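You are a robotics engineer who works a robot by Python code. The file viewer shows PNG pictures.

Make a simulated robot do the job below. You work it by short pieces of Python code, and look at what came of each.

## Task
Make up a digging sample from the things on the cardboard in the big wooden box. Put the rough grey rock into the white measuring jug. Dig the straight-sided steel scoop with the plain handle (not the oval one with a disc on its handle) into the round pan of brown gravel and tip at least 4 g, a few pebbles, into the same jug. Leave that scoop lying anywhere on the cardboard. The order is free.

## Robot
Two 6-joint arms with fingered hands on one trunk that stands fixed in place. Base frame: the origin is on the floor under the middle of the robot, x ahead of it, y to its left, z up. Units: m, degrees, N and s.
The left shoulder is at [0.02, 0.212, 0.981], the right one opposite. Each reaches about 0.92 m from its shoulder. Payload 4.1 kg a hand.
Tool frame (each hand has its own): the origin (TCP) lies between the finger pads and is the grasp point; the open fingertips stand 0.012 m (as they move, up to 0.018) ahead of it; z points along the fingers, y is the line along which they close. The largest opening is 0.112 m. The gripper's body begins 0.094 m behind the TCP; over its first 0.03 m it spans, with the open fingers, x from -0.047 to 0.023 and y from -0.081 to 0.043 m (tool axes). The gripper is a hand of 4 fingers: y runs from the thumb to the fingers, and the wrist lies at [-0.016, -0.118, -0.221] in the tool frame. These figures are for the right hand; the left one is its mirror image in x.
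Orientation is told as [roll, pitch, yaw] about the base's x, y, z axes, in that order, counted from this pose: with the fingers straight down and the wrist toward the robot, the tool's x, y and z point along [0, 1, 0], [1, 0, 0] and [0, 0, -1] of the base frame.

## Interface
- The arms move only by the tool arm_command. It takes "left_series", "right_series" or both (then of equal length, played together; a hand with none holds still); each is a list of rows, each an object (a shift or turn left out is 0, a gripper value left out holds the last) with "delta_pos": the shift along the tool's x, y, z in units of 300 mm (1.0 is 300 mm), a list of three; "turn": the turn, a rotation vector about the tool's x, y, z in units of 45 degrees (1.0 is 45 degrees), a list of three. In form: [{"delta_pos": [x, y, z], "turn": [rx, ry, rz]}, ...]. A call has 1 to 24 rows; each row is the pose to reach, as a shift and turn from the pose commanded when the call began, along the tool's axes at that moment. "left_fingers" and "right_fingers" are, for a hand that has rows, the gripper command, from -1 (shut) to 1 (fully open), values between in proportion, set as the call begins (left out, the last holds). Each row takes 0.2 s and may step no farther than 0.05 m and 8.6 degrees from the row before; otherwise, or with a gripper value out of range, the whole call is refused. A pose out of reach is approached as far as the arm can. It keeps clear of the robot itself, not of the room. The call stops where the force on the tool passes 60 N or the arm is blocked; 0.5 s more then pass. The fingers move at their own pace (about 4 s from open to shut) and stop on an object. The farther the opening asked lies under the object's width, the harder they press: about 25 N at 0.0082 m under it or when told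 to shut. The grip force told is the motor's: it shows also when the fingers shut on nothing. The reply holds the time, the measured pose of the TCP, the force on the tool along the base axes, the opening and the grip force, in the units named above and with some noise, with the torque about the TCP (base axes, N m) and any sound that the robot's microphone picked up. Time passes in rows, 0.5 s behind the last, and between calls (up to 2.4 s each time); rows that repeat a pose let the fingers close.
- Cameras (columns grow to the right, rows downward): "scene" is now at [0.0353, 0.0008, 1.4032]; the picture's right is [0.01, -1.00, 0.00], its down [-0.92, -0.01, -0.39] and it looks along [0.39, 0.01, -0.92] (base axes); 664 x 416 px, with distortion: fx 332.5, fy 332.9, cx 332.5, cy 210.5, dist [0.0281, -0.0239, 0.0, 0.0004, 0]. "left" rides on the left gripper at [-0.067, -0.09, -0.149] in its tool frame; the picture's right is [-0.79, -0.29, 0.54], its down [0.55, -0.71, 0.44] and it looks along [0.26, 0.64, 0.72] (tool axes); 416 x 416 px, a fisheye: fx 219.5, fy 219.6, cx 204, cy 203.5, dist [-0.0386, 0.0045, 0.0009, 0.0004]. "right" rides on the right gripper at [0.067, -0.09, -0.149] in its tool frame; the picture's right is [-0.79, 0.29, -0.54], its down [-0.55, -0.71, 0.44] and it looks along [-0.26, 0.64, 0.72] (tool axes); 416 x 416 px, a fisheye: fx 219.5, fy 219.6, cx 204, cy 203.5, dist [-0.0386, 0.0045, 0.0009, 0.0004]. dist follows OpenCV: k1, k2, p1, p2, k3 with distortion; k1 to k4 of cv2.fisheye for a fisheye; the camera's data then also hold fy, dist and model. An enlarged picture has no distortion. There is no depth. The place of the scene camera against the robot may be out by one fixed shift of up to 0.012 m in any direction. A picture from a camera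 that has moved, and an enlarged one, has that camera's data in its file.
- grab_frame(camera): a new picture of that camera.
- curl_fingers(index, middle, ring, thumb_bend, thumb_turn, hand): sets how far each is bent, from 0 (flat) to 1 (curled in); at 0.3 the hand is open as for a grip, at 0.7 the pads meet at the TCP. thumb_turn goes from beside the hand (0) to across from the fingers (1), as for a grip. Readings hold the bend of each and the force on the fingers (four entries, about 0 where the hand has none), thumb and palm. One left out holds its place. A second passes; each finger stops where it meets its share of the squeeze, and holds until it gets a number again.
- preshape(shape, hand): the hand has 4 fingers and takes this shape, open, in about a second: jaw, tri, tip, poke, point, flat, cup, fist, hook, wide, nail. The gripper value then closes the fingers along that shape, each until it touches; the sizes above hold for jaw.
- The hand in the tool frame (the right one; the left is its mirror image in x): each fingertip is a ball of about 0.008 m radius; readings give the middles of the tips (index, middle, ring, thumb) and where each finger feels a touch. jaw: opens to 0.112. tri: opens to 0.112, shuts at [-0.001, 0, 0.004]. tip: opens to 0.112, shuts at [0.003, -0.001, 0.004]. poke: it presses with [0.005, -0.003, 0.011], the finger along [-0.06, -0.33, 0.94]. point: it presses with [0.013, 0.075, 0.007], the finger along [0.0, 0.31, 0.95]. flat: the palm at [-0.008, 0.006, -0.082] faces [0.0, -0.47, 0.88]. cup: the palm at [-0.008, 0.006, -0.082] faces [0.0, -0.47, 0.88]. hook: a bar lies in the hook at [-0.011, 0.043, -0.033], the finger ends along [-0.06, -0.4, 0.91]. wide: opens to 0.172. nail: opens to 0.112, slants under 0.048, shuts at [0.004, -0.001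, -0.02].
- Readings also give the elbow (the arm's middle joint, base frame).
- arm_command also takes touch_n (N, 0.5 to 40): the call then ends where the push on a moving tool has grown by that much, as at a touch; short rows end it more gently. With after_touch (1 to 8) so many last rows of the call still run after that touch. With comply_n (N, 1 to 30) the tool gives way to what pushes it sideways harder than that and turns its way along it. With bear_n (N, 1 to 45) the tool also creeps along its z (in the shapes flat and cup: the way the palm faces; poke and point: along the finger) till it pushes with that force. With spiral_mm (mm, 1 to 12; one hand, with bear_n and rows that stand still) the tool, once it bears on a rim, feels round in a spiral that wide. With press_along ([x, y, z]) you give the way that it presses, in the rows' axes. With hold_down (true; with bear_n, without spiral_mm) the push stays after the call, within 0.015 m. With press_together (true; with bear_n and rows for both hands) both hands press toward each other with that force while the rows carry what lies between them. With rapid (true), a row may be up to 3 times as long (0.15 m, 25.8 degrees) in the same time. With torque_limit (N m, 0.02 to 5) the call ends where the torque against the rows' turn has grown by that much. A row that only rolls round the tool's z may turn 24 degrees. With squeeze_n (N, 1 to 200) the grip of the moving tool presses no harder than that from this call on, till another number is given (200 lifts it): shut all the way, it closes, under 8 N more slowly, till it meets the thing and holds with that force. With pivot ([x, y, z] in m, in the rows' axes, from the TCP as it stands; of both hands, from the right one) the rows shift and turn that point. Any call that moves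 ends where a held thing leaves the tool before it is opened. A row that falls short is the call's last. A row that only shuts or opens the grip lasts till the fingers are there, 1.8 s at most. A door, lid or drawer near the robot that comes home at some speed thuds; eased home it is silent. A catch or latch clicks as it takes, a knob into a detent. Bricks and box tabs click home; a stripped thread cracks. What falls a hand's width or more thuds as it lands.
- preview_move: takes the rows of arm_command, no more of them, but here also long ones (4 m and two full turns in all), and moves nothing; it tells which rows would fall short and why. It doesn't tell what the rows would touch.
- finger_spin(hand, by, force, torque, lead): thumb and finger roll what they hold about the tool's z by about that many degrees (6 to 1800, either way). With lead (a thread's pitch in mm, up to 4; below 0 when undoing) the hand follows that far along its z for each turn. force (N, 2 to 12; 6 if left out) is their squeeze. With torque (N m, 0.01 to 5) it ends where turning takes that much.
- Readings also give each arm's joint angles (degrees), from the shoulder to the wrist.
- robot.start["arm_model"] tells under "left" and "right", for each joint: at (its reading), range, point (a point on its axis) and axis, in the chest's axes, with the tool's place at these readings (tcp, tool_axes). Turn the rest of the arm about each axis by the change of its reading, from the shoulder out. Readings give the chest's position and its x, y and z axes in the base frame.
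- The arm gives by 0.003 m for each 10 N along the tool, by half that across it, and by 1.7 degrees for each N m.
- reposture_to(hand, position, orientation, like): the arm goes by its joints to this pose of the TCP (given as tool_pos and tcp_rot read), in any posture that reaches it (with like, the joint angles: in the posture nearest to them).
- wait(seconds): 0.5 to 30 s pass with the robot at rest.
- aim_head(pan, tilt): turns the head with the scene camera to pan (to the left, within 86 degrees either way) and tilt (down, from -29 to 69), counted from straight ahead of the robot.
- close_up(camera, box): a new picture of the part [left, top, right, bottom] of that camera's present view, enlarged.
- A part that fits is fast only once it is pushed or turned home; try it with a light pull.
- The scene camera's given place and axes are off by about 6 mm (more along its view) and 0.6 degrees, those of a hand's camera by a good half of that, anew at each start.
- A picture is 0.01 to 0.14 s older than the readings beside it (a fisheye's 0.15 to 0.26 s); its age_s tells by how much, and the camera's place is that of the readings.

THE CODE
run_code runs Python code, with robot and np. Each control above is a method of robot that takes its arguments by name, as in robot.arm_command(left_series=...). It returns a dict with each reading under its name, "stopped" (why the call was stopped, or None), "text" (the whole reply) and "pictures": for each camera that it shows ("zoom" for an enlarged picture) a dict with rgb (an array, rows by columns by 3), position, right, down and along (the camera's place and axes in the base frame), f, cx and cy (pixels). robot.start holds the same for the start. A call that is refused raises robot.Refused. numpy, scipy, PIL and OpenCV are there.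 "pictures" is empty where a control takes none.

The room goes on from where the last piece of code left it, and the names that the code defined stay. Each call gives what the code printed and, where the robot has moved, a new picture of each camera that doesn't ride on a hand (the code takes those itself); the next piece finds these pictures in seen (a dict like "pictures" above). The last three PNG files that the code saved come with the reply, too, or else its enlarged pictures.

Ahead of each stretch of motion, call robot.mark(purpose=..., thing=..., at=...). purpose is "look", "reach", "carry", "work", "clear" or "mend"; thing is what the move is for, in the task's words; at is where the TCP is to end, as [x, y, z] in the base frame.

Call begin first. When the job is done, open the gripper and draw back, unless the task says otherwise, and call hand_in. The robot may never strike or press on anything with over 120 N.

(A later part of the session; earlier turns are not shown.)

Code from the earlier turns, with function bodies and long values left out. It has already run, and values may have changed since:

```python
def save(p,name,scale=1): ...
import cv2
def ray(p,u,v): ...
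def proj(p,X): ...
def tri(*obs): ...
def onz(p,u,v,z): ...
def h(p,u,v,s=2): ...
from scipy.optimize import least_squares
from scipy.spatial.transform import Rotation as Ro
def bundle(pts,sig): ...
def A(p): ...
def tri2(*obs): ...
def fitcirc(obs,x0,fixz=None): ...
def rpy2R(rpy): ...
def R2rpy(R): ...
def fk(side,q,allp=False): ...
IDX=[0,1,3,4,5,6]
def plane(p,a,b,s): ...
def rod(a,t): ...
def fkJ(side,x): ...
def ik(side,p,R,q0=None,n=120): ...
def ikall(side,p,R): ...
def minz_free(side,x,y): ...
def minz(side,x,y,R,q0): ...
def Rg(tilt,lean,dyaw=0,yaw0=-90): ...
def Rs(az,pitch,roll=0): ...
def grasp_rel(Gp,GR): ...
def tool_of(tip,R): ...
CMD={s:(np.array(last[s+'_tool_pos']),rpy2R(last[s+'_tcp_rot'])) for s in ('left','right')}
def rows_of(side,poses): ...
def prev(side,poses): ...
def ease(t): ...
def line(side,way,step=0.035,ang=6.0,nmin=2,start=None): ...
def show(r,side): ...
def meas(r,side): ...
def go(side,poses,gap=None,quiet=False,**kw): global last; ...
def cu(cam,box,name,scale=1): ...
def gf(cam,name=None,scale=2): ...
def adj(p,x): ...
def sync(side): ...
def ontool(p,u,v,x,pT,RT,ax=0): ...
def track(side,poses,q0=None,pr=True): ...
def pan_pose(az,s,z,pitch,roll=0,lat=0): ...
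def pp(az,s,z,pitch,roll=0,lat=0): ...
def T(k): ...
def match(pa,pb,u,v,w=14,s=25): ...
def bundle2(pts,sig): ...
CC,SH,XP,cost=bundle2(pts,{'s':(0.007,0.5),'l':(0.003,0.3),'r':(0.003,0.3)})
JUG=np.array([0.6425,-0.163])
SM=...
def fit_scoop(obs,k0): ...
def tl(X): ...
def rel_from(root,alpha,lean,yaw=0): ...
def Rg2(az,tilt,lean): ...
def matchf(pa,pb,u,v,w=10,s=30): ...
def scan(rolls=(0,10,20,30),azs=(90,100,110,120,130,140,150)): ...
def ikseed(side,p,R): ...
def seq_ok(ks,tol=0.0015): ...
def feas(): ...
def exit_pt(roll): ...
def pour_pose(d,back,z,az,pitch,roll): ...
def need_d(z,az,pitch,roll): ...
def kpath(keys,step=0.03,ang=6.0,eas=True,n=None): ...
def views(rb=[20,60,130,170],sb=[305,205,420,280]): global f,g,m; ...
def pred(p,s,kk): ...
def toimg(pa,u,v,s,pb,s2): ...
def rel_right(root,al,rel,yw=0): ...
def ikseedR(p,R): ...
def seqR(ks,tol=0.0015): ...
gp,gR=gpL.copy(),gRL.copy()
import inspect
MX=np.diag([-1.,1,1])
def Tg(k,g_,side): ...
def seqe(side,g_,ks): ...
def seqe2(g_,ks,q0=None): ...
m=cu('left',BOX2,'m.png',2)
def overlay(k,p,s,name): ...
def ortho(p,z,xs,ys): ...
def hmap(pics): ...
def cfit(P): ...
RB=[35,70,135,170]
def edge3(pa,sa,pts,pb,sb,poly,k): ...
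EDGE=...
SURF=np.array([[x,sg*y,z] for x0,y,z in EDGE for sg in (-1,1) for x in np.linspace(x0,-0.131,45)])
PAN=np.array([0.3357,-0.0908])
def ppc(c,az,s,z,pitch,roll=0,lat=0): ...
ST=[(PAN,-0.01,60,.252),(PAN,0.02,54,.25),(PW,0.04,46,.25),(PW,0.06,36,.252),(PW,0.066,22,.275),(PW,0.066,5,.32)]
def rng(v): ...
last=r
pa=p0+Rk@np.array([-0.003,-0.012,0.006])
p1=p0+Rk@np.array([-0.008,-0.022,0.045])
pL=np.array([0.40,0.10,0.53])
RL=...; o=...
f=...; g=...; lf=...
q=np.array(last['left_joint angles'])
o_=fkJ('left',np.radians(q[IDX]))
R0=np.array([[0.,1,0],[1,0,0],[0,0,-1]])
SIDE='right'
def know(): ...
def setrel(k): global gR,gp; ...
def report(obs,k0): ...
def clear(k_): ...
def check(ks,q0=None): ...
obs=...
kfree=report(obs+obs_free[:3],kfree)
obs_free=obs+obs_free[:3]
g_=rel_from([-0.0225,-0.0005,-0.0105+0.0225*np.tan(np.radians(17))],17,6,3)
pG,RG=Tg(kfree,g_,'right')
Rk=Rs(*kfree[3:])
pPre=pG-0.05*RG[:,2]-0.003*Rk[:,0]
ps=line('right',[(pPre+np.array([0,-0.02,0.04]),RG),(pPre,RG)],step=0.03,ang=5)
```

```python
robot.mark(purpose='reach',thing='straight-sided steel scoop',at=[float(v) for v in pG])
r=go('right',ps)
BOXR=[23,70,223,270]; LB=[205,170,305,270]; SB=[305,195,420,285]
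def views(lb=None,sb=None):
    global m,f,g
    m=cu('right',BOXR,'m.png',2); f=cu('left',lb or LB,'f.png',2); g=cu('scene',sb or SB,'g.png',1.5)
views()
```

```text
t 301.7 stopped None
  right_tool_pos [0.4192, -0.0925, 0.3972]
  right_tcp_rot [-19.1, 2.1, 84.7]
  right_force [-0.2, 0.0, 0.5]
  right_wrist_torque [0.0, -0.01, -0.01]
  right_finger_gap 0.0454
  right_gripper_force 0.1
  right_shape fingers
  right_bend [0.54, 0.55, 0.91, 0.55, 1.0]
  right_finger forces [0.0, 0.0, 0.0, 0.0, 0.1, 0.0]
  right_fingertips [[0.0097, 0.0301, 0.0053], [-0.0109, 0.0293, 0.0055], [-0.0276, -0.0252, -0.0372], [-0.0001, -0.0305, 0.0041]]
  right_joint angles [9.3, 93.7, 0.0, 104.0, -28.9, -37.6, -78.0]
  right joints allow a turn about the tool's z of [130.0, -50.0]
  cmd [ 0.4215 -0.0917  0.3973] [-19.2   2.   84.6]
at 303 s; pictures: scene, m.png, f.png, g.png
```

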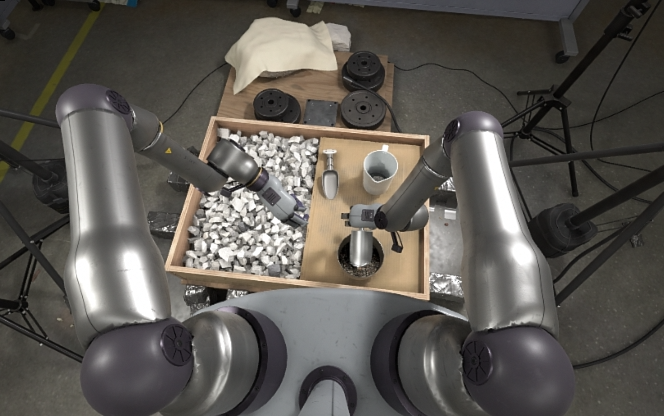

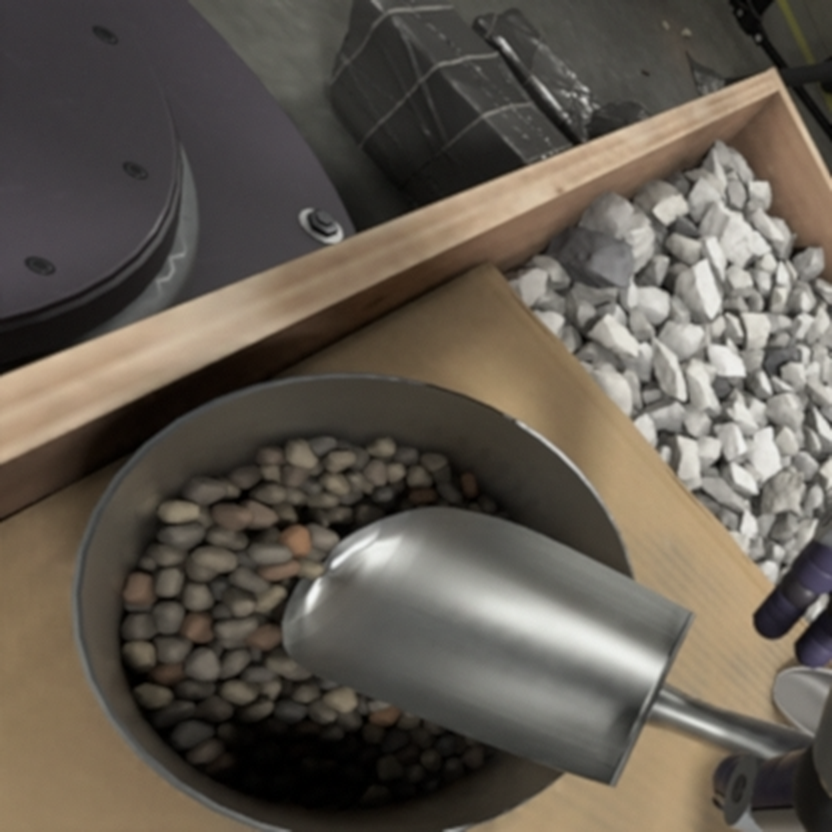

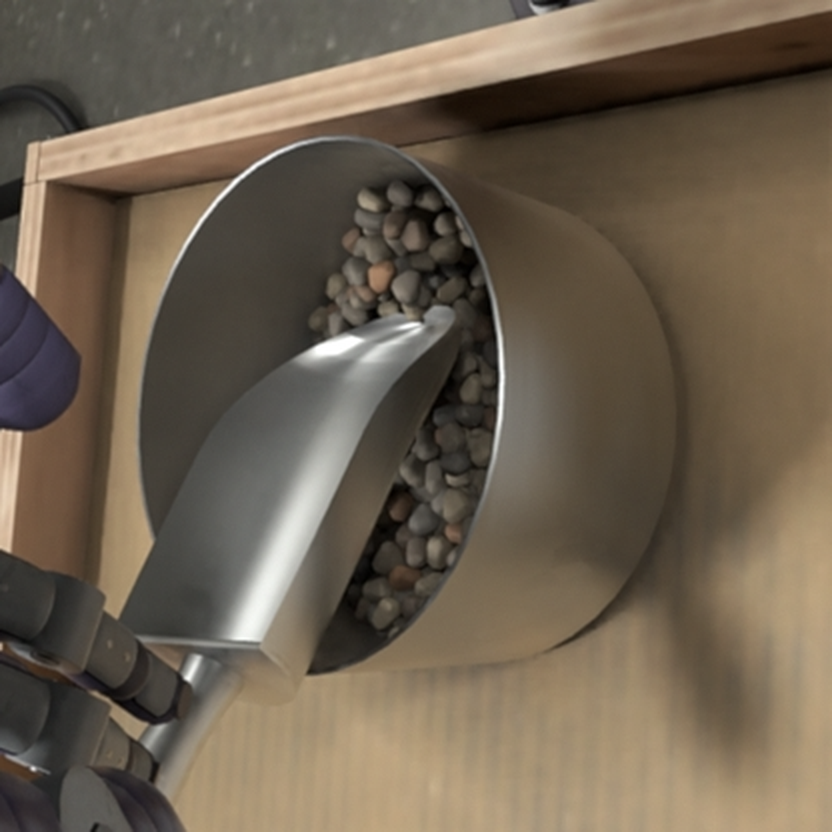

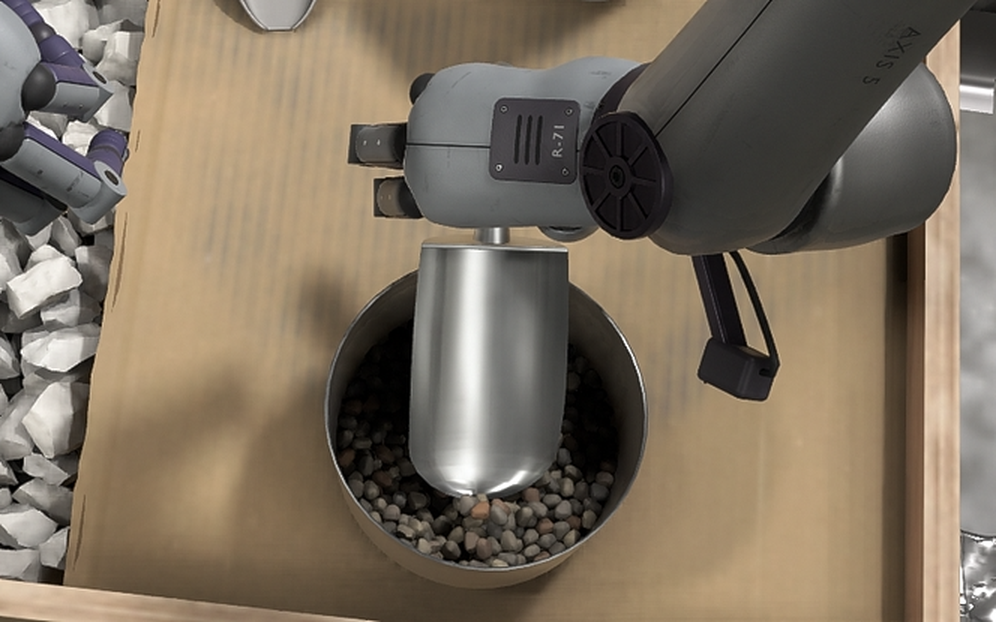

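```python
obs=[('L',h(m,692,614)),('R',h(m,613,785)),('tip',h(m,323,574)),('root',h(m,655,701)),('L',h(f,261,645)),('tip',h(f,421,318))]
kfree=report(obs+obs_free[:9],kfree)
print(tri2(obs[0][1],obs_free[5][1]),tri2(obs[1][1],obs_free[6][1]),[ (kfree[:3]+Rs(*kfree[3:])@SM[n]).round(4) for n in 'LR'])
pG,RG=Tg(kfree,g_,'right'); print(pG.round(4))
ps=line('right',[(pG,RG)],step=0.011,ang=5)
r=go('right',ps)
views()
```

```text
scoop [  0.306   -0.0913   0.2638 179.331   29.693   -2.8089] err 3.6 root(mirrored) [-0.0249  0.0003  0.0483] alpha 16.6 yaw 2.4 rel 6.3 wrist [-0.215  0.091  0.287]
(array([ 0.4053, -0.0577,  0.3512]), [0.0015, 0.0015]) (array([ 0.4055, -0.1291,  0.347 ]), [0.0017, 0.0017]) [array([ 0.4031, -0.059 ,  0.3566]), array([ 0.404 , -0.129 ,  0.3536])]
[ 0.4338 -0.0948  0.3473]
t 306.5 stopped None
  right_tool_pos [0.4336, -0.0949, 0.3474]
  right_tcp_rot [-19.1, 2.1, 84.7]
  right_force [-0.1, 0.8, 0.3]
  right_wrist_torque [-0.02, 0.02, -0.02]
  right_finger_gap 0.0454
  right_gripper_force 0.1
  right_shape fingers
  right_bend [0.54, 0.55, 0.91, 0.55, 1.0]
  right_finger forces [0.1, 0.0, 0.0, 0.0, 0.1, 0.1]
  right_fingertips [[0.0097, 0.0301, 0.0053], [-0.0109, 0.0293, 0.0055], [-0.0276, -0.0252, -0.0372], [-0.0001, -0.0305, 0.0041]]
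  right_joint angles [12.7, 100.4, 0.0, 92.6, -34.6, -33.2, -75.0]
  right joints allow a turn about the tool's z of [90.0, -40.0]
  cmd [ 0.4338 -0.0948  0.3473] [-18.8   1.8  84.9]
at 307 s; pictures: scene, m.png, f.png, g.png
```

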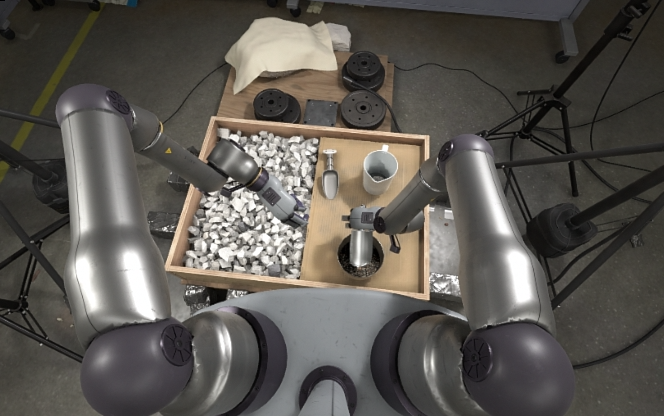

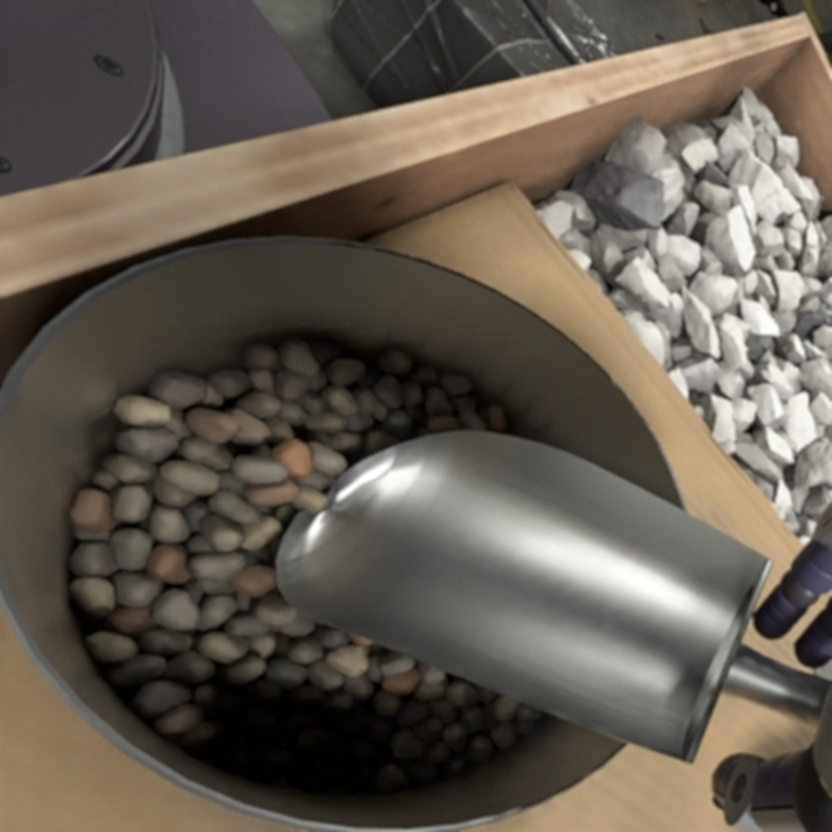

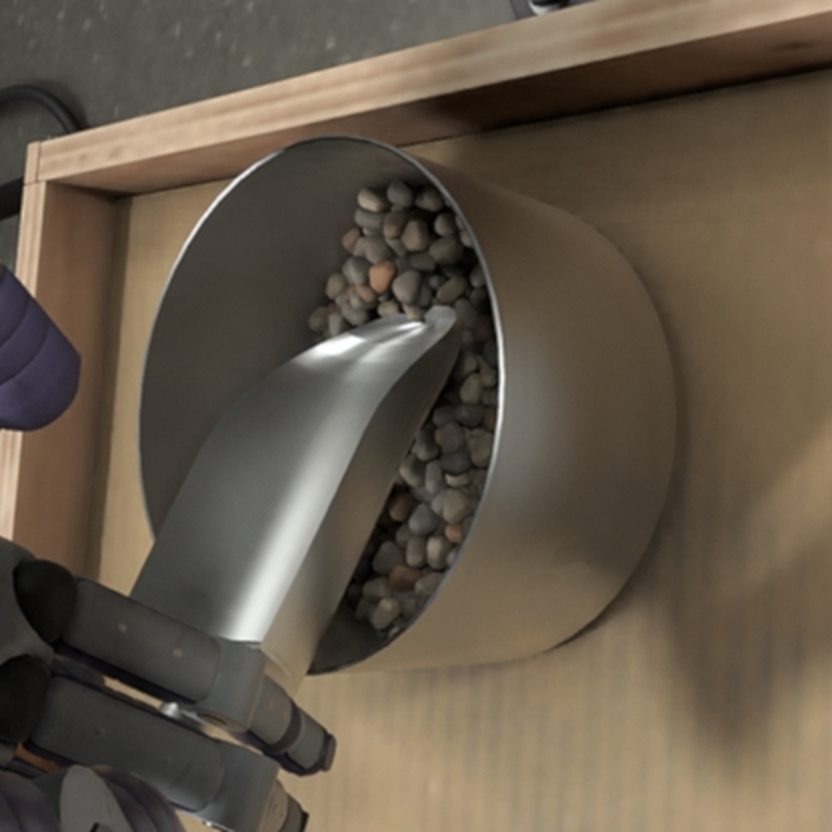

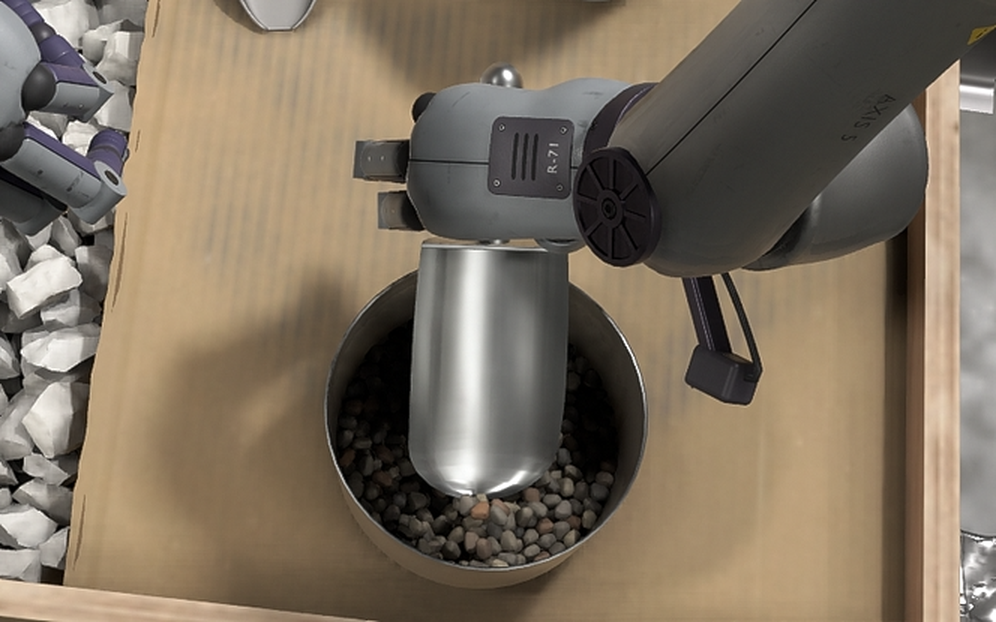

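```python
obs2=[('L',h(m,772,560)),('R',h(m,692,763)),('tip',h(m,328,510)),('L',h(g,421,246,1.5)),('R',h(g,570,250,1.5)),('end',h(g,501,83,1.5)),('tip',h(g,480,496,1.5))]
kf2=report(obs2,kfree)
pT,RT=meas(last,'right')
for t_ in last['right_fingertips']: print(t_, (proj(A(m),pT+RT@np.array(t_))*2).round(), (proj(m,pT+RT@np.array(t_))*2).round(), (proj(A(f),pT+RT@np.array(t_))*2).round())
for t_ in [(0.0225,0,-0.004),(0.007,0,-0.008),(0,0,-0.0105),(-0.011,0.001,-0.014)]: print(t_, (proj(A(m),pT+RT@np.array(t_))*2).round())
print(CC)
```

```text
scoop [  0.3067  -0.0906   0.2616 179.2011  30.2156  -3.6997] err 1.1 root(mirrored) [-0.0228 -0.0001 -0.0023] alpha 17.1 yaw 2.1 rel 7.1 wrist [-0.206  0.093  0.238]
[0.0097, 0.0301, 0.0053] [[775. 626.]] [[770. 624.]] [[319. 745.]]
[-0.0109, 0.0293, 0.0055] [[816. 655.]] [[811. 654.]] [[293. 823.]]
[-0.0276, -0.0252, -0.0372] [[908. 793.]] [[900. 789.]] [[ 23. 789.]]
[-0.0001, -0.0305, 0.0041] [[746. 791.]] [[739. 787.]] [[157. 738.]]
(0.0225, 0, -0.004) [[732. 665.]]
(0.007, 0, -0.008) [[777. 685.]]
(0, 0, -0.0105) [[798. 693.]]
(-0.011, 0.001, -0.014) [[831. 704.]]
{'s': array([ 0.00434892,  0.00539632,  0.00612087,  0.00069797, -0.00259308,  0.00287974]), 'l': array([-0.00183456,  0.00151372, -0.00225292, -0.00143006, -0.00158592,  0.0029163 ]), 'r': array([-0.00174056, -0.0014863 ,  0.00160242, -0.00535791, -0.00039214,  0.00415257])}
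at 307 s; pictures: none, as the robot has not moved
```

```python
r=robot.curl_fingers(hand='right',index=0.725,middle=0.705,thumb_bend=0.71); last=r; show(r,'right')
last=robot.wait(seconds=0.5); print(last['right_finger forces'],last['right_fingertips'])
```

```text
t 311.0 stopped None
  right_tool_pos [0.4338, -0.095, 0.3472]
  right_tcp_rot [-19.1, 2.0, 84.6]
  right_force [1.0, 0.3, 0.5]
  right_mean force [0.17, 0.02, -0.06]
  right_wrist_torque [0.01, -0.07, -0.05]
  right_finger_gap 0.0063
  right_gripper_force 5.7
  right_shape fingers
  right_bend [0.68, 0.7, 0.91, 0.68, 1.0]
  right_finger forces [5.4, 0.0, 1.0, 0.1, 4.8, 0.1]
  right_fingertips [[0.0065, 0.0104, 0.0052], [-0.011, 0.0083, 0.004], [-0.0278, -0.0249, -0.0376], [0.0005, -0.0096, 0.0027]]
  right_touch [[0.0079, 0.0081, -0.005], None, [-0.0323, 0.002, -0.0297], [0.0018, -0.0063, -0.0062]]
  right_joint angles [12.7, 100.5, 0.0, 92.6, -34.6, -33.3, -75.1]
[9.2, 0.9, 1.9, 0.0, 11.0, 0.0] [[0.0065, 0.0108, 0.0056], [-0.0102, 0.0088, 0.0049], [-0.0273, -0.0228, -0.0361], [0.0002, -0.0068, 0.003]]
at 312 s; pictures: scene
```

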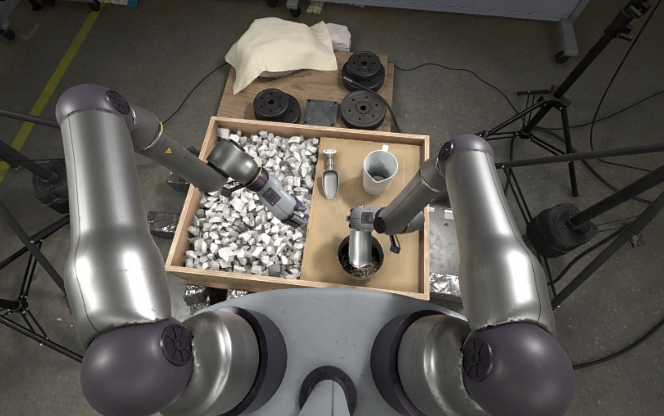

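```python
views()
```

```text
at 315 s; pictures: m.png, f.png, g.png
```

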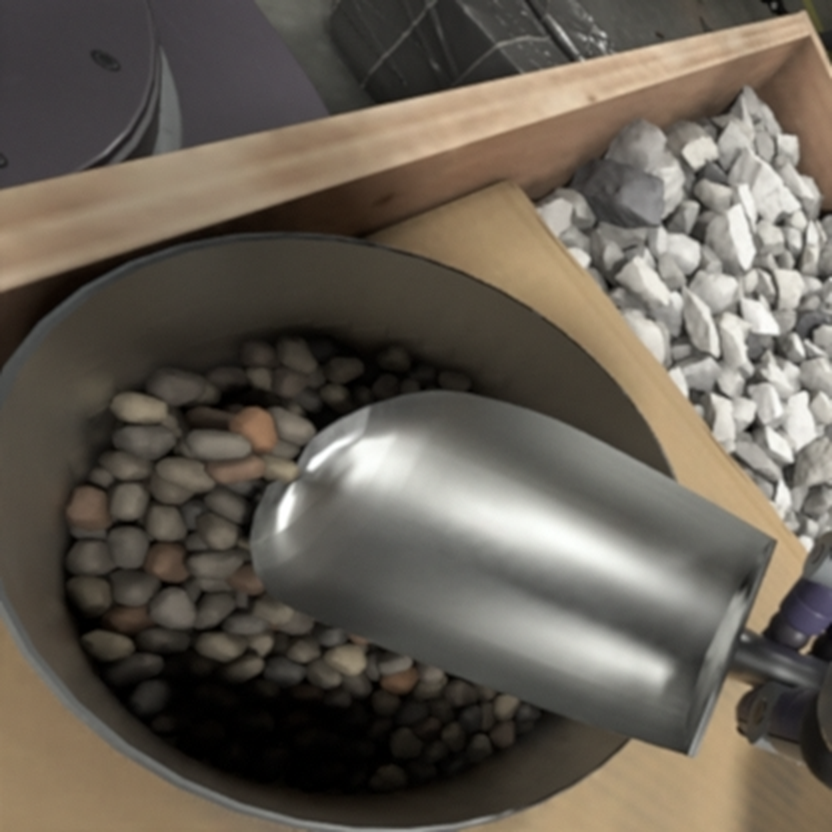

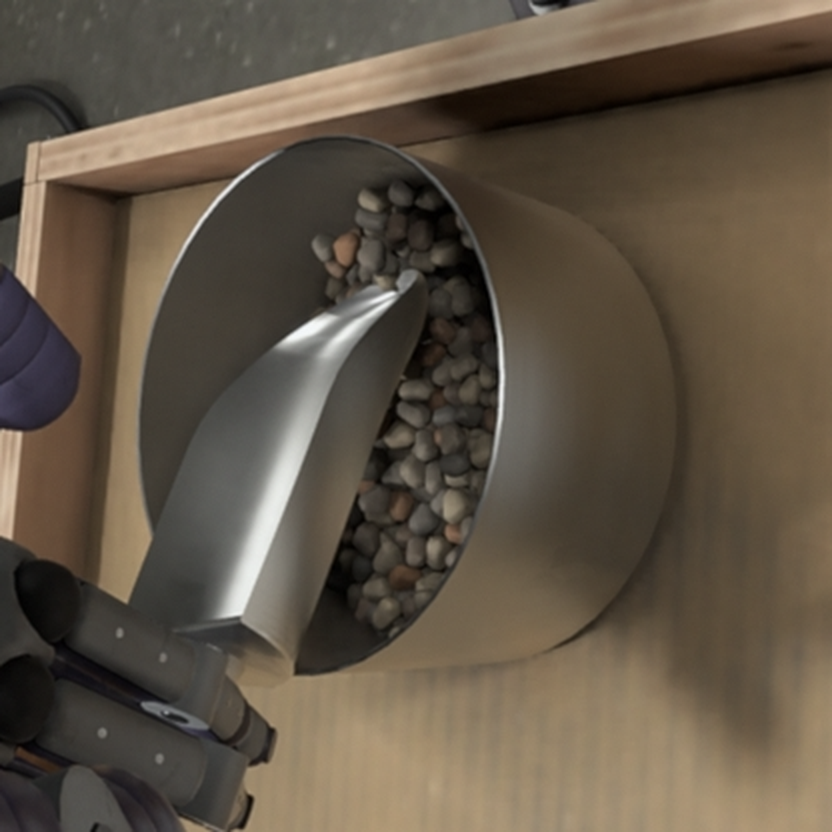

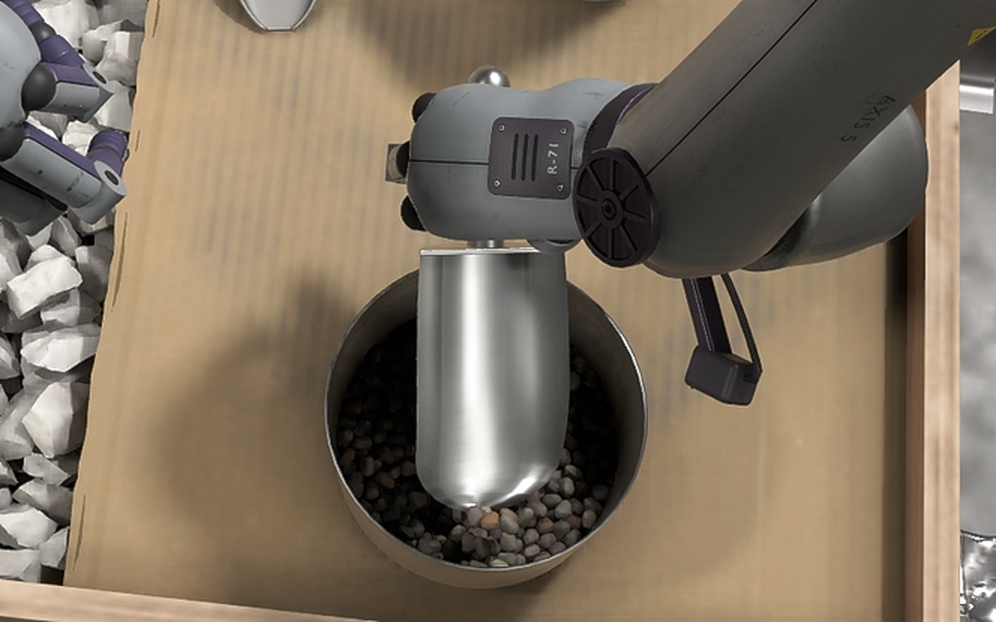

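```python
obs2=[('L',h(m,776,541)),('R',h(m,693,756)),('tip',h(m,298,478)),('L',h(g,419,252,1.5)),('end',h(g,488,86,1.5)),('tip',h(g,478,507,1.5)),('L',h(f,242,620)),('tip',h(f,394,289))]
kcur=report(obs2,kf2); sync('right'); k0=know(); G=(gp.copy(),gR.copy())
kA=pp(180,0.004,0.282,42,-5); kB=pp(178,-0.040,0.276,62,0)
ks=kpath([k0,kA,kB],step=0.02,ang=4.5)
q=check(ks)
check([ppc(c,178,s,z,pi,0) for c,s,pi,z in ST],q)
robot.mark(purpose='work',thing='straight-sided steel scoop, into the pan of brown gravel',at=[float(v) for v in T(kB)[0]])
r=go('right',[T(k_) for k_ in ks])
views()
```

```text
scoop [  0.2971  -0.0915   0.2732 182.6418  25.5027 -13.0559] err 2.1 root(mirrored) [-0.0251  0.0025 -0.0063] alpha 12.3 yaw 4.6 rel 17.5 wrist [-0.183  0.055  0.255]
[ 0.302 -0.091  0.275] [182.  28. -12.] [ 11.5 100.1  94.4 -29.4 -37.  -79.5] 0.0 [0.013, 0.0271, 0.025, 0.2744]
[ 0.309 -0.091  0.278] [182.  31. -10.] [  9.9  99.7  97.4 -23.6 -42.7 -84.4] 0.0 [0.0189, 0.0373, 0.0341, 0.2771]
[ 0.318 -0.091  0.281] [181.  36.  -8.] [  8.2  99.7 100.4 -18.6 -49.9 -88.7] 0.0 [0.0239, 0.0486, 0.044, 0.2794]
[ 0.328 -0.091  0.282] [180.  40.  -6.] [  6.8 100.4 102.9 -14.9 -58.1 -91.9] 0.0 [0.0266, 0.0595, 0.0533, 0.2806]
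[ 0.339 -0.091  0.282] [180.  45.  -4.] [  5.7 101.8 104.6 -12.5 -66.5 -94.5] 0.0 [0.0267, 0.0689, 0.0608, 0.2804]
[ 0.35  -0.091  0.281] [179.  50.  -2.] [  4.9 103.9 105.5 -11.  -74.4 -96.4] 0.0 [0.0243, 0.0766, 0.0668, 0.2796]
[ 0.36  -0.091  0.28 ] [179.  55.  -1.] [  4.6 106.1 105.4 -10.4 -81.4 -98.1] 0.0 [0.0204, 0.0822, 0.0708, 0.278]
[ 0.369 -0.092  0.278] [178.  59.  -0.] [  4.6 108.3 104.8 -10.5 -86.8 -99.5] 0.0 [0.016, 0.0856, 0.073, 0.2761]
[ 0.376 -0.092  0.276] [178.  62.  -0.] [   4.8  110.   103.9  -11.   -90.5 -100.7] 0.0 [0.0123, 0.0873, 0.0737, 0.2742]
[ 0.346 -0.091  0.252] [178  60   0] [   7.1  113.6  101.9  -12.2  -90.  -101.6] 0.0 [0.0244, 0.0556, 0.0494, 0.2503]
[ 0.316 -0.09   0.25 ] [178  54   0] [  5.9 112.5 103.5  -9.5 -85.3 -99.1] 0.0 [0.0318, 0.0458, 0.0494, 0.2484]
[ 0.275 -0.088  0.25 ] [178  46   0] [  4.4 111.2 105.   -6.3 -78.4 -95.9] 0.0 [0.0029, 0.0444, 0.0603, 0.2486]
[ 0.255 -0.087  0.252] [178  36   0] [  3.4 108.2 102.   -3.6 -63.2 -92.2] 0.0 [0.0, 0.0318, 0.0503, 0.2508]
[ 0.249 -0.087  0.275] [178  22   0] [  2.2 103.3  94.3  -0.6 -37.5 -88. ] 0.0 [0.0001, 0.0143, 0.0329, 0.2743]
[ 0.249 -0.087  0.32 ] [178   5   0] [  2.  101.4  77.   11.5  -2.5 -94.2] 0.0013 [0.0034, 0.0096, 0.0276, 0.3198]
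t 317.2 stopped None
  right_tool_pos [0.4393, -0.1026, 0.4177]
  right_tcp_rot [-56.6, 2.5, 69.0]
  right_force [-0.7, 0.2, -1.6]
  right_wrist_torque [-0.01, -0.09, 0.03]
  right_finger_gap 0.0011
  right_gripper_force 9.0
  right_shape fingers
  right_bend [0.69, 0.7, 0.91, 0.71, 1.0]
  right_finger forces [7.8, 0.3, 0.8, 0.0, 8.3, 0.1]
  right_fingertips [[0.0075, 0.0089, 0.0043], [-0.0109, 0.0075, 0.0037], [-0.0274, -0.0246, -0.0379], [0.0011, -0.0056, 0.0015]]
  right_touch [[0.0081, 0.0087, -0.0075], None, [-0.0299, 0.0034, -0.0303], [0.0032, -0.0048, -0.0076]]
  right_joint angles [5.3, 109.8, 0.0, 104.3, -11.6, -90.5, -100.7]
  right joints allow a turn about the tool's z of [20.0, -70.0]
  cmd [ 0.4393 -0.1022  0.4173] [-56.8   2.8  68.8]
at 318 s; pictures: scene, m.png, f.png, g.png
```

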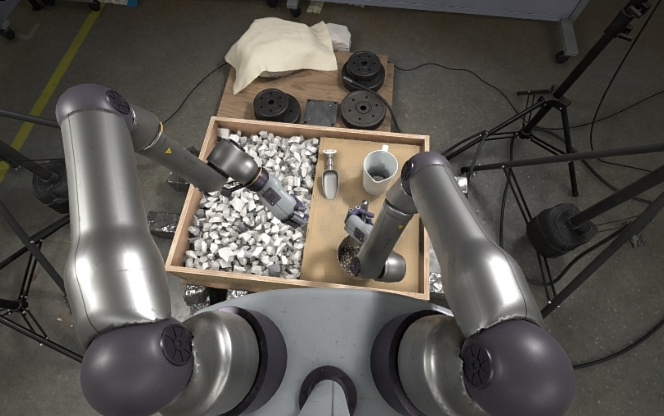

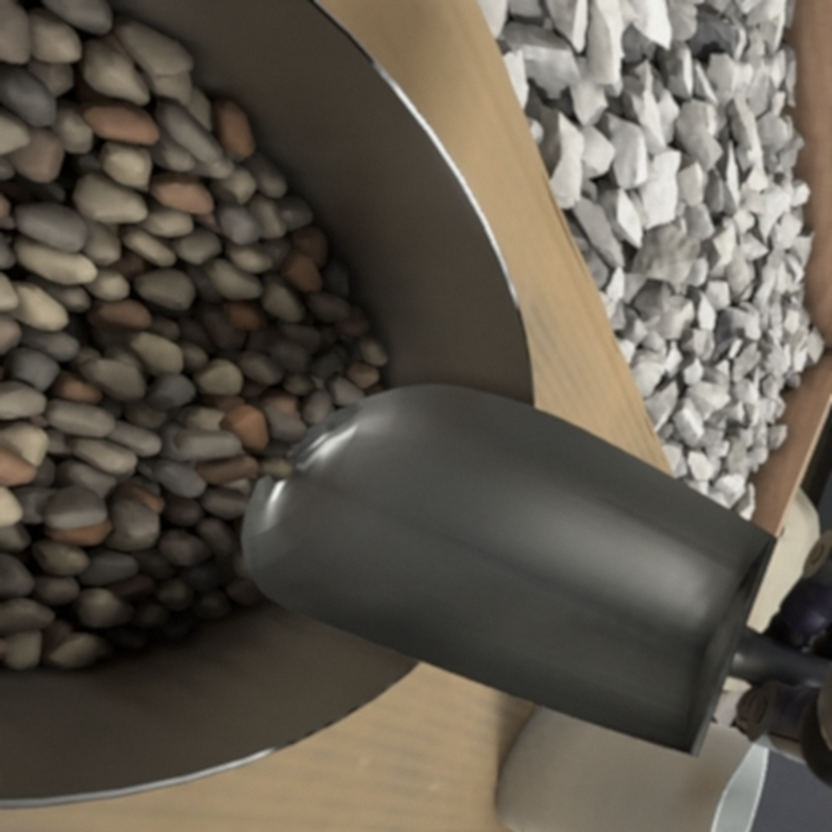

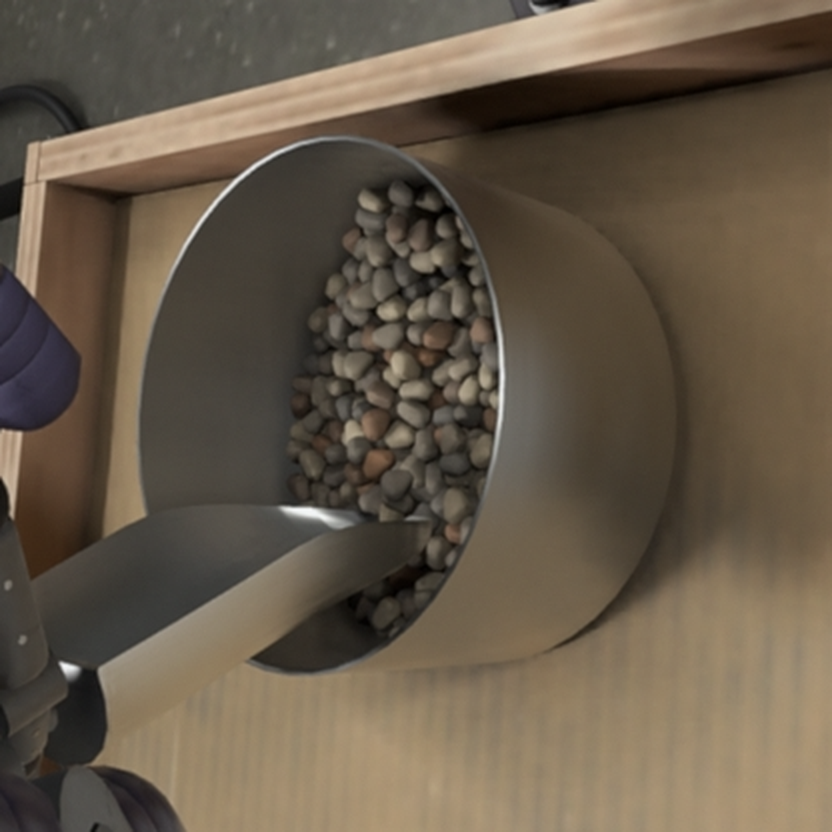

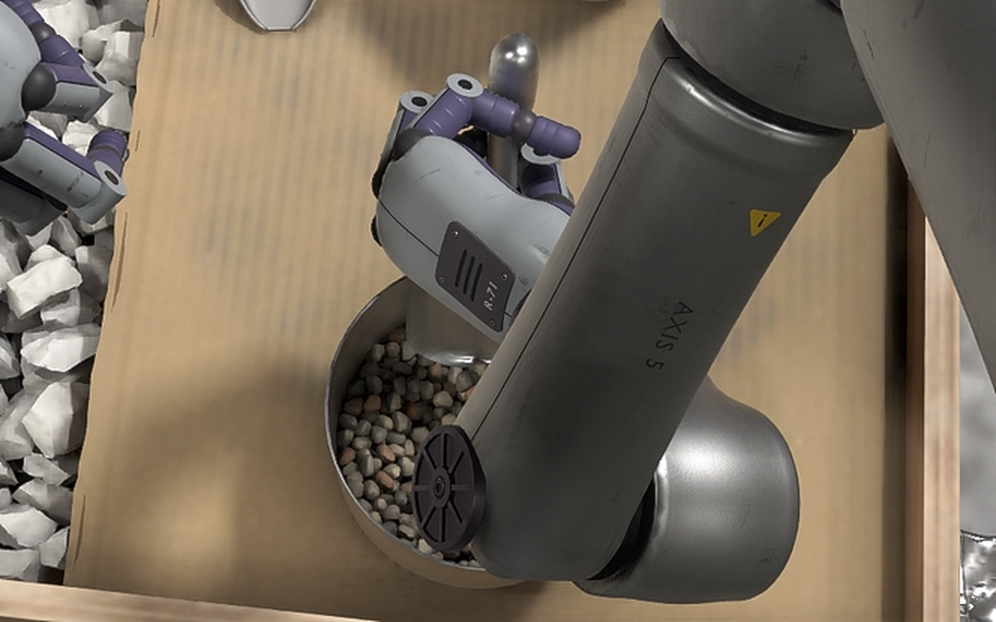

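```python
obs2=[('L',h(m,776,538)),('R',h(m,696,755)),('tip',h(m,288,477)),('end',h(g,514,58,1.5)),('tip',h(g,476,362,1.5)),('L',h(f,97,670))]
kcur=report(obs2,know()); G=(gp.copy(),gR.copy())
RIM=np.array([[x0+0.002,sg*y,0.031] for x0,y,z in EDGE for sg in (-1,1)]+[[-0.131,-0.037,0.031],[-0.131,0.037,0.031]])
def best_ik(side,p,R):
    o=ikall(side,p,R); return o[0]
for zh,al,rl in [(-0.012,12,17),(-0.012,22,17),(-0.012,32,17),(0.001,15,0),(0.001,25,0),(0.001,25,-15)]:
    g2_=rel_from([-0.024,0,zh+0.024*np.tan(np.radians(al))],al,rl,4)
    out={}
    for pi in (70,78,86):
        out[pi]=rng([az for az in range(110,241,10) if seqe('right',g2_,[ppc(PAN,az,s,z,pi,0) for s,z in ((-0.04,0.26),(0.0,0.255),(0.035,0.255))])[0].max()<0.001])
    o2={}
    for pi in (105,120,130):
        for z in (0.41,0.44,0.47,0.5,0.53):
            ok=[]
            for az in range(120,241,10):
                R=Rs(az,pi,0); t=np.array([*JUG,z])-R@np.array([0.004,0,0.031])
                q,e=ik('right',*Tg([*t,az,pi,0],g2_,'right'),[10,105,0,95,-20,-100,-110],100)
                if e<5e-4: ok.append(az)
            if ok: o2[pi]=(z,rng(ok)); break
    print(zh,al,rl,'dig',out,'pour',o2)
```

```text
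scoop [  0.3748  -0.0927   0.275  179.0942  61.3825  -1.4655] err 2.9 root(mirrored) [-0.0265  0.003  -0.0049] alpha 11.9 yaw 5.3 rel 19.5 wrist [-0.182  0.047  0.259]
-0.012 12 17 dig {70: (190, 240), 78: (200, 240), 86: (200, 240)} pour {105: (0.41, (140, 220)), 120: (0.41, (180, 200)), 130: (0.47, (190, 210))}
-0.012 22 17 dig {70: (180, 240), 78: (190, 240), 86: (200, 240)} pour {105: (0.41, (130, 230)), 120: (0.41, (160, 210)), 130: (0.41, (190, 200))}
-0.012 32 17 dig {70: (110, 240), 78: (180, 240), 86: (190, 240)} pour {105: (0.41, (120, 230)), 120: (0.41, (140, 220)), 130: (0.41, (180, 210))}
0.001 15 0 dig {70: (170, 240), 78: (180, 240), 86: (190, 240)} pour {105: (0.41, (120, 210)), 120: (0.41, (160, 200)), 130: (0.44, (160, 190))}
0.001 25 0 dig {70: (160, 240), 78: (170, 240), 86: (180, 240)} pour {105: (0.41, (120, 210)), 120: (0.41, (140, 210)), 130: (0.41, (160, 200))}
0.001 25 -15 dig {70: (150, 230), 78: (160, 230), 86: (170, 230)} pour {105: (0.41, (120, 200)), 120: (0.41, (120, 200)), 130: (0.41, (140, 190))}
at 318 s; pictures: none, as the robot has not moved
```

```python
mw=cu('right',[0,50,170,220],'z1.png',2)
def hmap(pics,sg=5):
    xs=np.arange(0.26,0.41,0.001); ys=np.arange(-0.166,-0.016,0.001); zs=np.arange(0.243,0.296,0.001); sc=[]
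    for z in zs:
        I=[]
        for p in pics:
            o=np.log(ortho(p,z,xs,ys)+15); ft=np.stack([o.mean(2),6*(o[...,0]-o[...,1]),3*(o[...,0]-o[...,2])],2)
            ft=cv2.GaussianBlur(ft,(0,0),1.0)-cv2.GaussianBlur(ft,(0,0),6); I.append(ft)
        B=lambda a:cv2.GaussianBlur(a.sum(2),(0,0),sg)
        sc.append(sum(B(I[i]*I[j])/np.sqrt(B(I[i]**2)*B(I[j]**2)+1e-4) for i in range(len(I)) for j in range(i)))
    sc=np.array(sc); return xs,ys,zs[sc.argmax(0)],sc.max(0)
xs,ys,H,S=hmap([mw,f,g,obs_free[5][1][0],obs[0][1][0]])
print('     ',(ys[20:140:10]*1000).round().astype(int))
for i in range(6,145,8): print('%.3f'%xs[i],' '.join(('%4d'%round(H[i,j]*1000) if S[i,j]>0.6 and np.hypot(xs[i]-PAN[0],ys[j]-PAN[1])<0.07 else '   .') for j in range(20,140,10)))
```

```text
[-146 -136 -126 -116 -106  -96  -86  -76  -66  -56  -46  -36]
0.266    .    .    .    .    .    .  252    .    .    .    .    .
0.274    .    .    .    .  283  252  251  273  289    .    .    .
0.282    .    .    .  270  243  250  250  243    .  287  287    .
0.290    .    .    .  286  287    .  250  280  282  271  276    .
0.298  269    .  274  273  255  295    .  288  283  261  273  286
0.306  262  261    .  243  294  295  285  288  289  289  268  269
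0.314  264  263    .    .    .    .  284  288  288  279  265  265
0.322  255  259  269    .  267    .    .  263  262    .  259  258
0.330    .  268  268  286    .  295  289    .  273    .  256  257
0.338    .  266  263    .    .  265  288  291    .    .  253  254
0.346  243  263  263    .    .  266  247    .    .  277    .  251
0.354  291  259  263    .    .  267  248    .  267  276  260  250
0.362  285    .  261  293    .  244  246  251  252  275  258  253
0.370  275    .    .  289    .  244  244  244  244  281  254  252
0.378    .  260  256  271  295    .    .    .  281  281  281  252
0.386    .  255  255  255  295    .    .    .  271  285  284    .
0.394    .    .    .  253  253  271  267  265  263  292    .    .
0.402    .    .    .    .  243  243  248  258    .    .    .    .
at 320 s; pictures: z1.png
```

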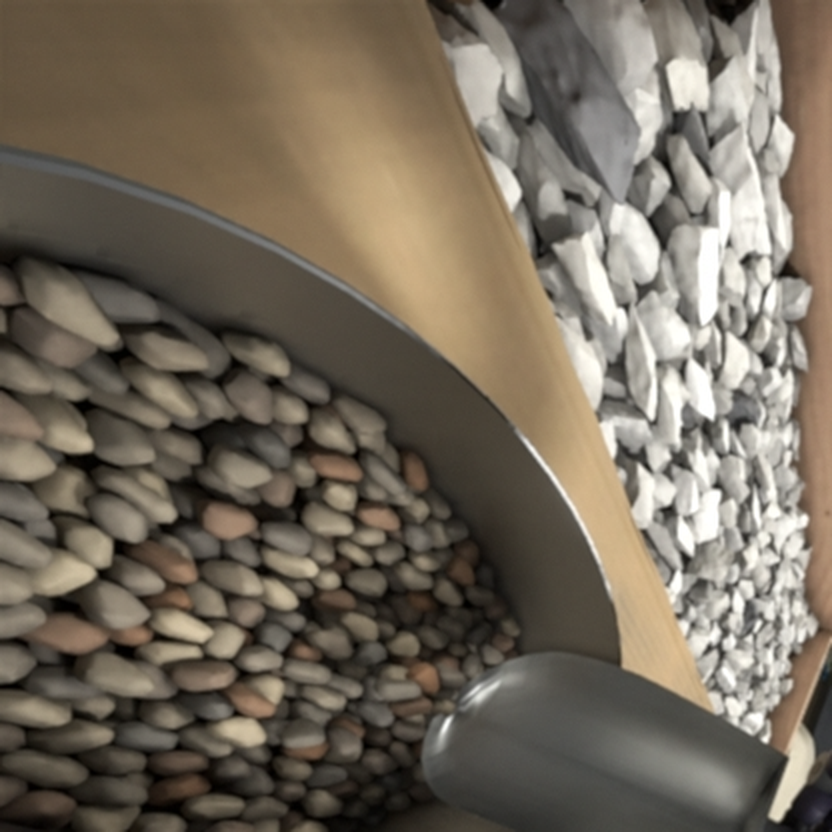

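```python
q0=last['right_joint angles']
for pi in (76,82,88,94):
  for az in (185,195,205,215):
    o=[]
    for s,z in ((-0.045,0.262),(-0.01,0.254),(0.03,0.254)):
        q,e=ik('right',*T(pp(az,s,z,pi,0)),q0,150); o.append((q[IDX].round().astype(int).tolist(),e))
    print(pi,az,o)
```

```text
76 185 [([19, 118, 102, -34, -102, -118], 0.0024), ([28, 118, 106, -42, -99, -126], 0.0114), ([41, 118, 111, -53, -94, -136], 0.0167)]
76 195 [([26, 115, 103, -47, -91, -124], 0.0), ([36, 117, 105, -54, -89, -130], 0.0), ([48, 117, 108, -62, -83, -138], 0.0)]
76 205 [([32, 112, 103, -57, -80, -126], 0.0), ([41, 113, 105, -64, -76, -130], 0.0), ([52, 112, 108, -71, -70, -136], 0.0)]
76 215 [([35, 110, 102, -67, -69, -124], 0.0), ([43, 110, 103, -74, -65, -127], 0.0), ([53, 109, 106, -80, -60, -130], 0.0)]
82 185 [([29, 118, 104, -47, -100, -127], 0.0153), ([40, 118, 107, -56, -94, -134], 0.0231), ([56, 118, 110, -67, -86, -142], 0.0267)]
82 195 [([36, 118, 101, -58, -91, -130], 0.0), ([47, 118, 103, -66, -85, -135], 0.0047), ([61, 118, 106, -76, -77, -141], 0.0046)]
82 205 [([40, 115, 100, -68, -79, -129], 0.0), ([51, 115, 101, -76, -74, -132], 0.0), ([63, 114, 104, -84, -67, -135], 0.0)]
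82 215 [([43, 112, 99, -79, -69, -124], 0.0), ([52, 112, 99, -86, -64, -126], 0.0), ([63, 111, 101, -94, -59, -126], 0.0)]
88 185 [([40, 118, 104, -60, -96, -134], 0.0283), ([52, 118, 106, -69, -88, -139], 0.0351), ([68, 118, 109, -80, -77, -145], 0.0374)]
88 195 [([45, 118, 100, -70, -86, -134], 0.0122), ([57, 118, 102, -78, -79, -137], 0.0163), ([71, 118, 104, -88, -70, -140], 0.0154)]
88 205 [([50, 118, 96, -80, -77, -130], 0.0), ([60, 118, 96, -89, -71, -131], 0.0003), ([73, 117, 97, -99, -64, -131], 0.0)]
88 215 [([51, 115, 93, -91, -69, -123], 0.0), ([61, 115, 93, -99, -64, -122], 0.0), ([71, 114, 94, -109, -60, -120], 0.0)]
94 185 [([50, 118, 104, -71, -90, -138], 0.0418), ([63, 118, 105, -80, -80, -142], 0.0479), ([79, 118, 107, -91, -69, -144], 0.0494)]
94 195 [([54, 118, 99, -80, -81, -135], 0.0255), ([66, 118, 100, -89, -74, -136], 0.0291), ([80, 118, 101, -100, -65, -136], 0.0279)]
94 205 [([57, 118, 94, -91, -74, -128], 0.0119), ([68, 118, 94, -100, -69, -128], 0.0137), ([80, 118, 93, -111, -63, -125], 0.0106)]
94 215 [([59, 118, 87, -103, -70, -119], 0.002), ([68, 118, 86, -112, -66, -116], 0.0028), ([77, 118, 84, -122, -65, -113], 0.0)]
at 320 s; pictures: none, as the robot has not moved
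```

```python
r=robot.curl_fingers(hand='right',ring=0.95); last=r; show(r,'right')
m=cu('right',BOXR,'m.png',2); views()
```

```text
t 324.1 stopped None
  right_tool_pos [0.4398, -0.1023, 0.4175]
  right_tcp_rot [-56.2, 2.6, 69.2]
  right_force [0.1, 0.4, -0.7]
  right_mean force [0.04, -0.09, -1.13]
  right_wrist_torque [0.01, -0.04, 0.0]
  right_finger_gap 0.0
  right_gripper_force 2.7
  right_shape fingers
  right_bend [0.72, 0.7, 0.97, 0.69, 1.0]
  right_finger forces [2.5, 0.0, 0.4, 0.0, 2.1, 0.0]
  right_fingertips [[0.0056, 0.0042, 0.0016], [-0.0109, 0.0075, 0.0037], [-0.0269, -0.0294, -0.0489], [0.0002, -0.0091, 0.0032]]
  right_touch [[0.0066, 0.0027, -0.0066], None, [-0.0321, 0.0071, -0.0324], [0.0025, -0.0069, -0.008]]
  right_joint angles [5.2, 109.6, 0.0, 104.3, -11.5, -90.0, -100.5]
at 325 s; pictures: scene, m.png, f.png, g.png
```

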